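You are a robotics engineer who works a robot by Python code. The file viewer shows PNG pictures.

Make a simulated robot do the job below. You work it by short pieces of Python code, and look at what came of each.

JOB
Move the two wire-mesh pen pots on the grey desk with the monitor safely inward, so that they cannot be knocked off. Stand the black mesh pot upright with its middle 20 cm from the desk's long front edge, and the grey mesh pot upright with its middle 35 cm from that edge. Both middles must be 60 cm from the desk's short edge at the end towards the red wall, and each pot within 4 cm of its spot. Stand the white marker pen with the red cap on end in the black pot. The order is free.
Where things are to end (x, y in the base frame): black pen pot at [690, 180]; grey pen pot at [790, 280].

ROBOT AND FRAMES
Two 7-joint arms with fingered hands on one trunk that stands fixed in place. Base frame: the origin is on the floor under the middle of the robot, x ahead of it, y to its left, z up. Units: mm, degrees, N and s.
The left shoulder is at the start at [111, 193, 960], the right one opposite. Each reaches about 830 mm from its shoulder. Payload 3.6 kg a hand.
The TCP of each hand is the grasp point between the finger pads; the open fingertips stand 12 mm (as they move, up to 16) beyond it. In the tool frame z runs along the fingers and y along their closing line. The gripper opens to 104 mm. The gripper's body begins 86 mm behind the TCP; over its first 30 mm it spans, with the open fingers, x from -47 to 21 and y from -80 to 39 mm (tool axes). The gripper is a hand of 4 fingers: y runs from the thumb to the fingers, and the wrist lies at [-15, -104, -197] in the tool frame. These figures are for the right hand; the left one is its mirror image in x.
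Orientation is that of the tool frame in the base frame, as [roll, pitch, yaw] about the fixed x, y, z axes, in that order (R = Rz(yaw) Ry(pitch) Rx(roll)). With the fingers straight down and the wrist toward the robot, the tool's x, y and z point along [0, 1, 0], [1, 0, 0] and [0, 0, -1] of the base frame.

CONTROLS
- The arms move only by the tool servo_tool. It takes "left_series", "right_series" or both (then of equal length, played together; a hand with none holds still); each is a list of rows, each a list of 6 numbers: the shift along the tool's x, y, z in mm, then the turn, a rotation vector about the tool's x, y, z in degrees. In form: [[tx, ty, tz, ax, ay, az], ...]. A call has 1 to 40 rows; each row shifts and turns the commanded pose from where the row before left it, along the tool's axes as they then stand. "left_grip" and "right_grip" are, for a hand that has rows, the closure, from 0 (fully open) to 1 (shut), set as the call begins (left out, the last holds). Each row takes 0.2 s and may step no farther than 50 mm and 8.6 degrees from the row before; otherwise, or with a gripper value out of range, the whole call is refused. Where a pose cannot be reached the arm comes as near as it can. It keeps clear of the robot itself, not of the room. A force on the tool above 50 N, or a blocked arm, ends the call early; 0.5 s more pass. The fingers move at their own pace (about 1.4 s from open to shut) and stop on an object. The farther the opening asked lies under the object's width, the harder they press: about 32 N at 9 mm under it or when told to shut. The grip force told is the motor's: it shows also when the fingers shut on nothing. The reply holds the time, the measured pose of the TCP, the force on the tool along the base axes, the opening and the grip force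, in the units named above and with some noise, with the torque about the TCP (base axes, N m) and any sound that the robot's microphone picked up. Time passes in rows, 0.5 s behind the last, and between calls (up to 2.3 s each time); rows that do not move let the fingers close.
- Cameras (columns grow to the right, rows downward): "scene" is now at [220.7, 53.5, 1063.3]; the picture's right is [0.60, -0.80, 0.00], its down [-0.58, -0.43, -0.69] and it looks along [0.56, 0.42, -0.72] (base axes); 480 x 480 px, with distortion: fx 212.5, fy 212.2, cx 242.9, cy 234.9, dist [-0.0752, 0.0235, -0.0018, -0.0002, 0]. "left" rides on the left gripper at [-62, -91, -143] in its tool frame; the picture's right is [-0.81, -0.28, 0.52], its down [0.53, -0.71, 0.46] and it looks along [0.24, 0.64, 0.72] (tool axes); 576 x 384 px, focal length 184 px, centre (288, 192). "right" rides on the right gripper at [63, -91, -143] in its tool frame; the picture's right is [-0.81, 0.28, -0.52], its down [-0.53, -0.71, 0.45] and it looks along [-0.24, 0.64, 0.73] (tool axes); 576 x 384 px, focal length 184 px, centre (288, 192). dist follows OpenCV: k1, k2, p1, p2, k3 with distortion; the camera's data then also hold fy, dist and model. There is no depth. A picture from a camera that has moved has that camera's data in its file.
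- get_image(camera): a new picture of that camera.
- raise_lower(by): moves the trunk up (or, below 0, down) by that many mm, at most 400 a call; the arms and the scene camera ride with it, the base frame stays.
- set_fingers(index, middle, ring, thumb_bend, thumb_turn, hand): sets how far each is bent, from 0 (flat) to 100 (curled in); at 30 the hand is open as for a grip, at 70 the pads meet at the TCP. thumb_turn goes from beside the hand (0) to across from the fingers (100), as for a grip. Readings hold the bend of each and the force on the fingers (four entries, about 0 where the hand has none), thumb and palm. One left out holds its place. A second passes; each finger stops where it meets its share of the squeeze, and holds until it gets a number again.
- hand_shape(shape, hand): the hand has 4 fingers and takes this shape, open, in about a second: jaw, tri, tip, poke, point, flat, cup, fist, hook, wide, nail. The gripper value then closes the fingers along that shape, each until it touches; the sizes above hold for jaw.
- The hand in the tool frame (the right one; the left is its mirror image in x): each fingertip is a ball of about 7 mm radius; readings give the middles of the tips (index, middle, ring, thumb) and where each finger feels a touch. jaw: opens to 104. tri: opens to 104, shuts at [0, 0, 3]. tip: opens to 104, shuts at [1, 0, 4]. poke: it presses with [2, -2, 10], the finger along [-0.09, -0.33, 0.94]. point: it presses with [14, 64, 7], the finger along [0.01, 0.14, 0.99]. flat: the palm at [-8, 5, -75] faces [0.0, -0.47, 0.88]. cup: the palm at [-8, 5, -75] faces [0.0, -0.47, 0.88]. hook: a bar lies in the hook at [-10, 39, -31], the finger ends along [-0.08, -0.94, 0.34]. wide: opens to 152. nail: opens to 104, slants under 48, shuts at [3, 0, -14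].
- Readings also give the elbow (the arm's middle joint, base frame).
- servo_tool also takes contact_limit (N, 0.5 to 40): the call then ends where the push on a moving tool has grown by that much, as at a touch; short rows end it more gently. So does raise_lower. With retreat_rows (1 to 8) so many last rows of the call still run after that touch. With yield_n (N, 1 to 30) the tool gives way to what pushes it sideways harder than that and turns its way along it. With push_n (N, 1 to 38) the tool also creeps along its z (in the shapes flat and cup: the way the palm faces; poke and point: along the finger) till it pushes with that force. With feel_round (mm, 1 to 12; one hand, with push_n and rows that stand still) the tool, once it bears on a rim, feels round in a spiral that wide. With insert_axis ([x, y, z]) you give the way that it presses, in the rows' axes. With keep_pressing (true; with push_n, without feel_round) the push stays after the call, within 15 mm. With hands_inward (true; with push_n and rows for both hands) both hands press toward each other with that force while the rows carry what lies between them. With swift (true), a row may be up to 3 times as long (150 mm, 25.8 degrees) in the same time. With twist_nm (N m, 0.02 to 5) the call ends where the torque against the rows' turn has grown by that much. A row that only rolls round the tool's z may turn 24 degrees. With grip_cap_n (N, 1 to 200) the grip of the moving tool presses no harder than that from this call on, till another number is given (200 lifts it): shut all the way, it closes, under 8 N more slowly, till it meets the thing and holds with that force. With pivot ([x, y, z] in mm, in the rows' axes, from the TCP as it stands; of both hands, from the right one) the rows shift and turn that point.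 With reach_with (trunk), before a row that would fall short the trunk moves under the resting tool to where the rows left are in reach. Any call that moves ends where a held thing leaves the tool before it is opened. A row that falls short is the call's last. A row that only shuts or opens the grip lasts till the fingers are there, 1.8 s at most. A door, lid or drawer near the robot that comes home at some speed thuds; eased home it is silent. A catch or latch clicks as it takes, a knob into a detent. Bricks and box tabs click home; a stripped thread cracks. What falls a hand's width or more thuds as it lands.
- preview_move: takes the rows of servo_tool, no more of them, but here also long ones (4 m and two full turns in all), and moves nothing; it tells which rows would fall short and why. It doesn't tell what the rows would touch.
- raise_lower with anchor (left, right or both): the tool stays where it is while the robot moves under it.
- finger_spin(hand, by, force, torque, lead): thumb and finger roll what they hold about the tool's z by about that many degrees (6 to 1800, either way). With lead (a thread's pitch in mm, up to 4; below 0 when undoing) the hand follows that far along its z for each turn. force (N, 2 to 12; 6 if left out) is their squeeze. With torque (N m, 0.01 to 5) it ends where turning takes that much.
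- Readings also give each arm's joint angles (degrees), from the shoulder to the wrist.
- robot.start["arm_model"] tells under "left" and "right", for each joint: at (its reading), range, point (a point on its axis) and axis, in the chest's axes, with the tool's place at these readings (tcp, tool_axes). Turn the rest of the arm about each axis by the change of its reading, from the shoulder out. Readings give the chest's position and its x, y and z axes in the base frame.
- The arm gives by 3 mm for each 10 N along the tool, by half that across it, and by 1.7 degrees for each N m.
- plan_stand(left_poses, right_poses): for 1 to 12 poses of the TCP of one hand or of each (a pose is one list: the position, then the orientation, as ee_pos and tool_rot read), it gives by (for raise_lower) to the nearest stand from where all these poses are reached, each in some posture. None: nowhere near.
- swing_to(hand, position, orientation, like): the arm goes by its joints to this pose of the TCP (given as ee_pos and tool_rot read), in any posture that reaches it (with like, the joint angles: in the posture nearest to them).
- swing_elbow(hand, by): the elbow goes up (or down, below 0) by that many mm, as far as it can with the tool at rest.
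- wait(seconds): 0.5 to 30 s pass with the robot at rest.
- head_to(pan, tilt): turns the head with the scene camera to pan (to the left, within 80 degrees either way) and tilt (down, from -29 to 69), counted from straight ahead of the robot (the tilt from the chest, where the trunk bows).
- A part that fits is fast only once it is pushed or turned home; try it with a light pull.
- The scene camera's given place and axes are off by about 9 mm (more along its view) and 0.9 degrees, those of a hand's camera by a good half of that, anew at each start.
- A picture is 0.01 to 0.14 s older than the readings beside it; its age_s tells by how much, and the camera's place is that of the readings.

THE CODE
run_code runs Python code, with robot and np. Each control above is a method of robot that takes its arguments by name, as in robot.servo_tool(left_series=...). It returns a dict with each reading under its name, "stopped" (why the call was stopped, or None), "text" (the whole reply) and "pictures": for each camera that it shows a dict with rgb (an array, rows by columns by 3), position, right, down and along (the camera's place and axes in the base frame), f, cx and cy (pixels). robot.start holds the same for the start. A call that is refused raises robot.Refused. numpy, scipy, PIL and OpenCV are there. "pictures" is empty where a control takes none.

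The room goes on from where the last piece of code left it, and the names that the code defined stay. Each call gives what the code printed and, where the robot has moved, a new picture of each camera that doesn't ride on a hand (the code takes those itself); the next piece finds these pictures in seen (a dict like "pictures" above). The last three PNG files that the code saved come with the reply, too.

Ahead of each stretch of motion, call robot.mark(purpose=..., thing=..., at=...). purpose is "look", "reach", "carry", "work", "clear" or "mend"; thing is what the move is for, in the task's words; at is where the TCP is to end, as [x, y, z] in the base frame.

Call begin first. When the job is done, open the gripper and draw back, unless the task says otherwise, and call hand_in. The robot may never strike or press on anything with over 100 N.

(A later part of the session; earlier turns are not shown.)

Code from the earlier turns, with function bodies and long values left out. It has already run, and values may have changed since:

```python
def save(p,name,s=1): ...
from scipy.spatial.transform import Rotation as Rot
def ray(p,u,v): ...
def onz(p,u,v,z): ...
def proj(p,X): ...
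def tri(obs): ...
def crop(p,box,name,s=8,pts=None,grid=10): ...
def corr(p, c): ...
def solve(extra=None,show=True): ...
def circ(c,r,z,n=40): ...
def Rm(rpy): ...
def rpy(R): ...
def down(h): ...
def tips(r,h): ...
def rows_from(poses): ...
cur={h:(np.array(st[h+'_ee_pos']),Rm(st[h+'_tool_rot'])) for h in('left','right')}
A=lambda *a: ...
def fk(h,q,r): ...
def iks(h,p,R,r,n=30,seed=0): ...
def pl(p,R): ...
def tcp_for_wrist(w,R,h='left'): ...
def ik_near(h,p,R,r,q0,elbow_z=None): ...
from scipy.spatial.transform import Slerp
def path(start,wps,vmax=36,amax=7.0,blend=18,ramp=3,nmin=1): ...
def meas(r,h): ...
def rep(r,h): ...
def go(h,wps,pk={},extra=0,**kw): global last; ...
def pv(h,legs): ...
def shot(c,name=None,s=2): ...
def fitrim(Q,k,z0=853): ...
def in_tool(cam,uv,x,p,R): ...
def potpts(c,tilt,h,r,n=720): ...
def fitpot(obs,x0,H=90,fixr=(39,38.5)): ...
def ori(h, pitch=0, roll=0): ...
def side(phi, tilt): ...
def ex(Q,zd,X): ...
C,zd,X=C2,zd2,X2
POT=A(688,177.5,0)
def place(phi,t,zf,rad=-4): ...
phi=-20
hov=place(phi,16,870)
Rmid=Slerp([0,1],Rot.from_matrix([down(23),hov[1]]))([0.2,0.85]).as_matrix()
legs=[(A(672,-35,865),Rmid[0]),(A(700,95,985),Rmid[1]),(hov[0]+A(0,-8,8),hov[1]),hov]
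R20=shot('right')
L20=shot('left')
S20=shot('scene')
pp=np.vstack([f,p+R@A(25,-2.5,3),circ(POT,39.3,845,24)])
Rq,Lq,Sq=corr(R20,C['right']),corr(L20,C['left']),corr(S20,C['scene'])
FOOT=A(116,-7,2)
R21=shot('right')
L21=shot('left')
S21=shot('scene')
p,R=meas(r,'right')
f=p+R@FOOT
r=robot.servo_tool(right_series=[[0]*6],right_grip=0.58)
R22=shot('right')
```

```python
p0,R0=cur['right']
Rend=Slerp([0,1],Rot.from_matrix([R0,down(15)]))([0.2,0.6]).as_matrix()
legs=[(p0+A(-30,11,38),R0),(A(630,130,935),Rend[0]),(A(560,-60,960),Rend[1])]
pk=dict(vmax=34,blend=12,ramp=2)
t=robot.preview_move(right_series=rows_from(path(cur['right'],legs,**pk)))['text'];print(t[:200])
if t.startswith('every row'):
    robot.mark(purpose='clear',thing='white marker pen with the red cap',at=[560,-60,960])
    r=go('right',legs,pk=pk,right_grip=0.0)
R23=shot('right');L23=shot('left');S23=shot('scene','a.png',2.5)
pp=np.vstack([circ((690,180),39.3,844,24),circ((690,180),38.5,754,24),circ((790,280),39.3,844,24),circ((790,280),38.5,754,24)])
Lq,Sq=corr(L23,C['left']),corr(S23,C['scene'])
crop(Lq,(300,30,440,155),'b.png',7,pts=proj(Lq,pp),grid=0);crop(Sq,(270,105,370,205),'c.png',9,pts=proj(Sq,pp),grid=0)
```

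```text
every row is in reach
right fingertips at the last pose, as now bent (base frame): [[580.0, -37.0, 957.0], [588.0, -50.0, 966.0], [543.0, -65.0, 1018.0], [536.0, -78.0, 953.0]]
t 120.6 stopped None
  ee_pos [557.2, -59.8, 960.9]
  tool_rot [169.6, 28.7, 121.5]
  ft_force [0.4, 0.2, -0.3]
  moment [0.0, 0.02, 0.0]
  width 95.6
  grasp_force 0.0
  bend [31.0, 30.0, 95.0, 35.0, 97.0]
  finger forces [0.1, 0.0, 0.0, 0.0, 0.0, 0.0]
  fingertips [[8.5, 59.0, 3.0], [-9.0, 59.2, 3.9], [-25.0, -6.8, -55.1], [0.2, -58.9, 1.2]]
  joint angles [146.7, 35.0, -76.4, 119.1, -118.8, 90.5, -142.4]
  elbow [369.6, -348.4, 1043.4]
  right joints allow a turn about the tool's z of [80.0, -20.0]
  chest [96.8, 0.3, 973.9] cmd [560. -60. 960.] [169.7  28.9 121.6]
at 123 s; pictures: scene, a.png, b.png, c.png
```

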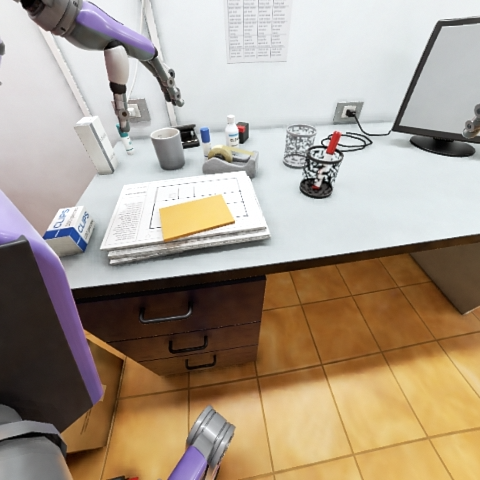

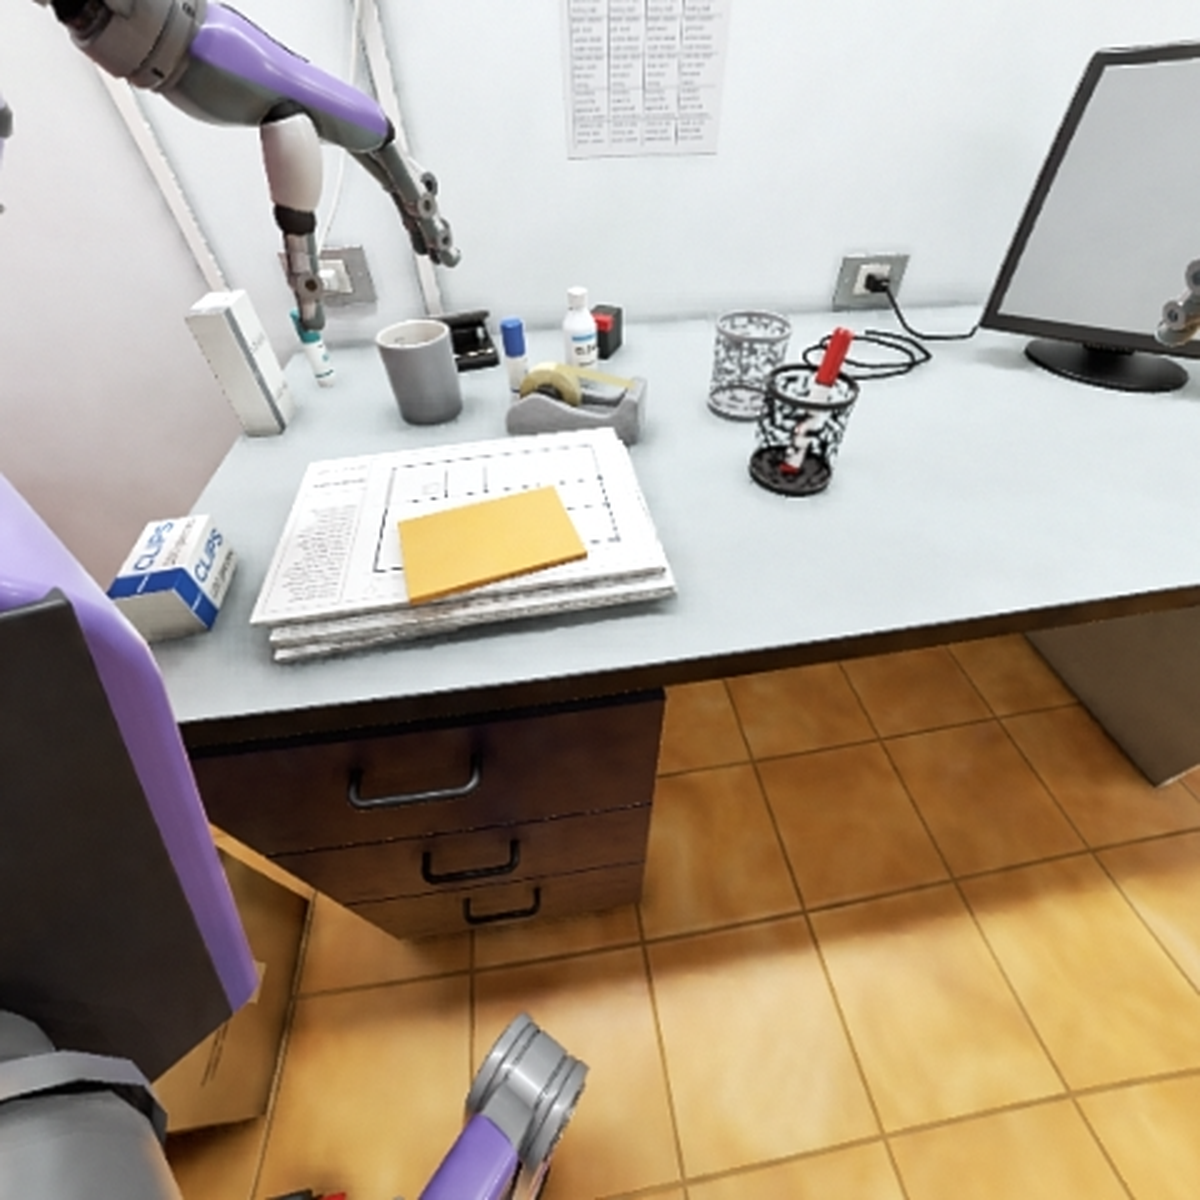

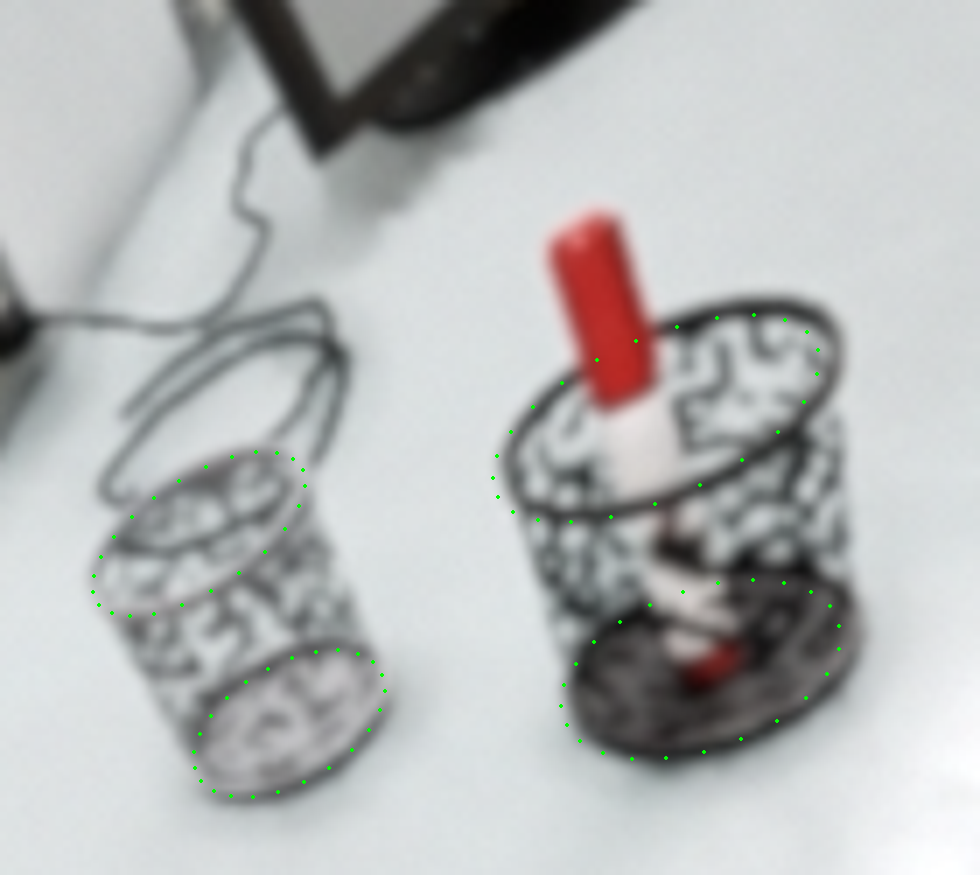

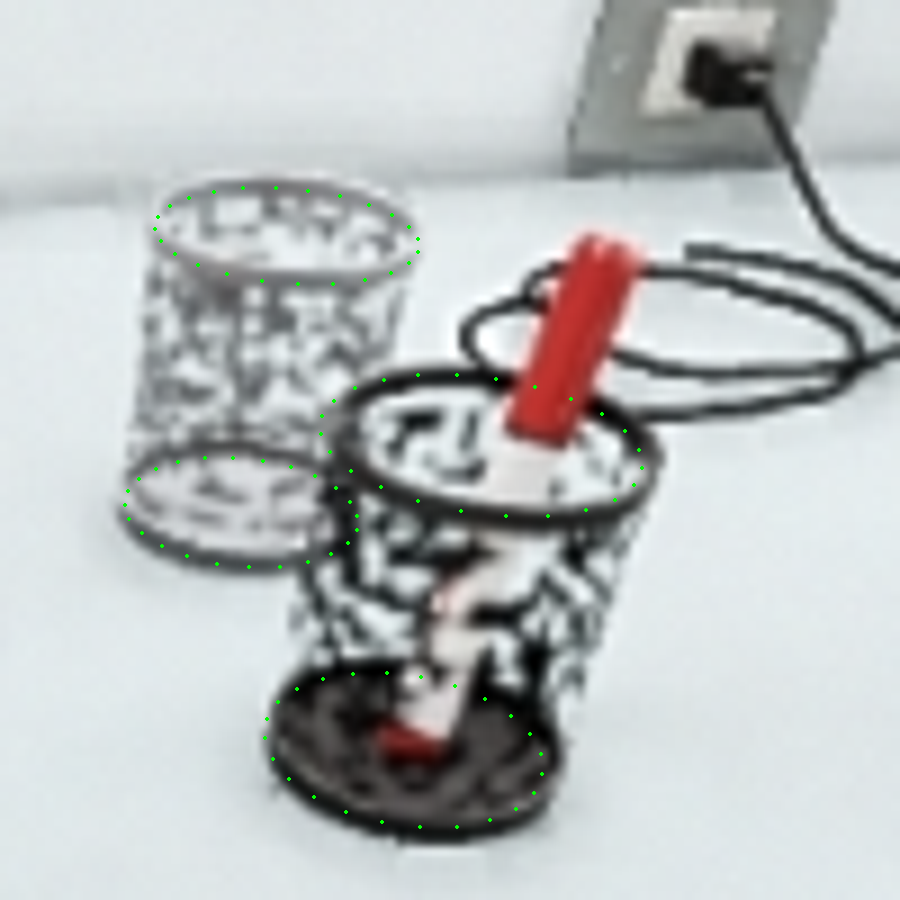

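Request:
hand_in()

```text
Handed in.
```

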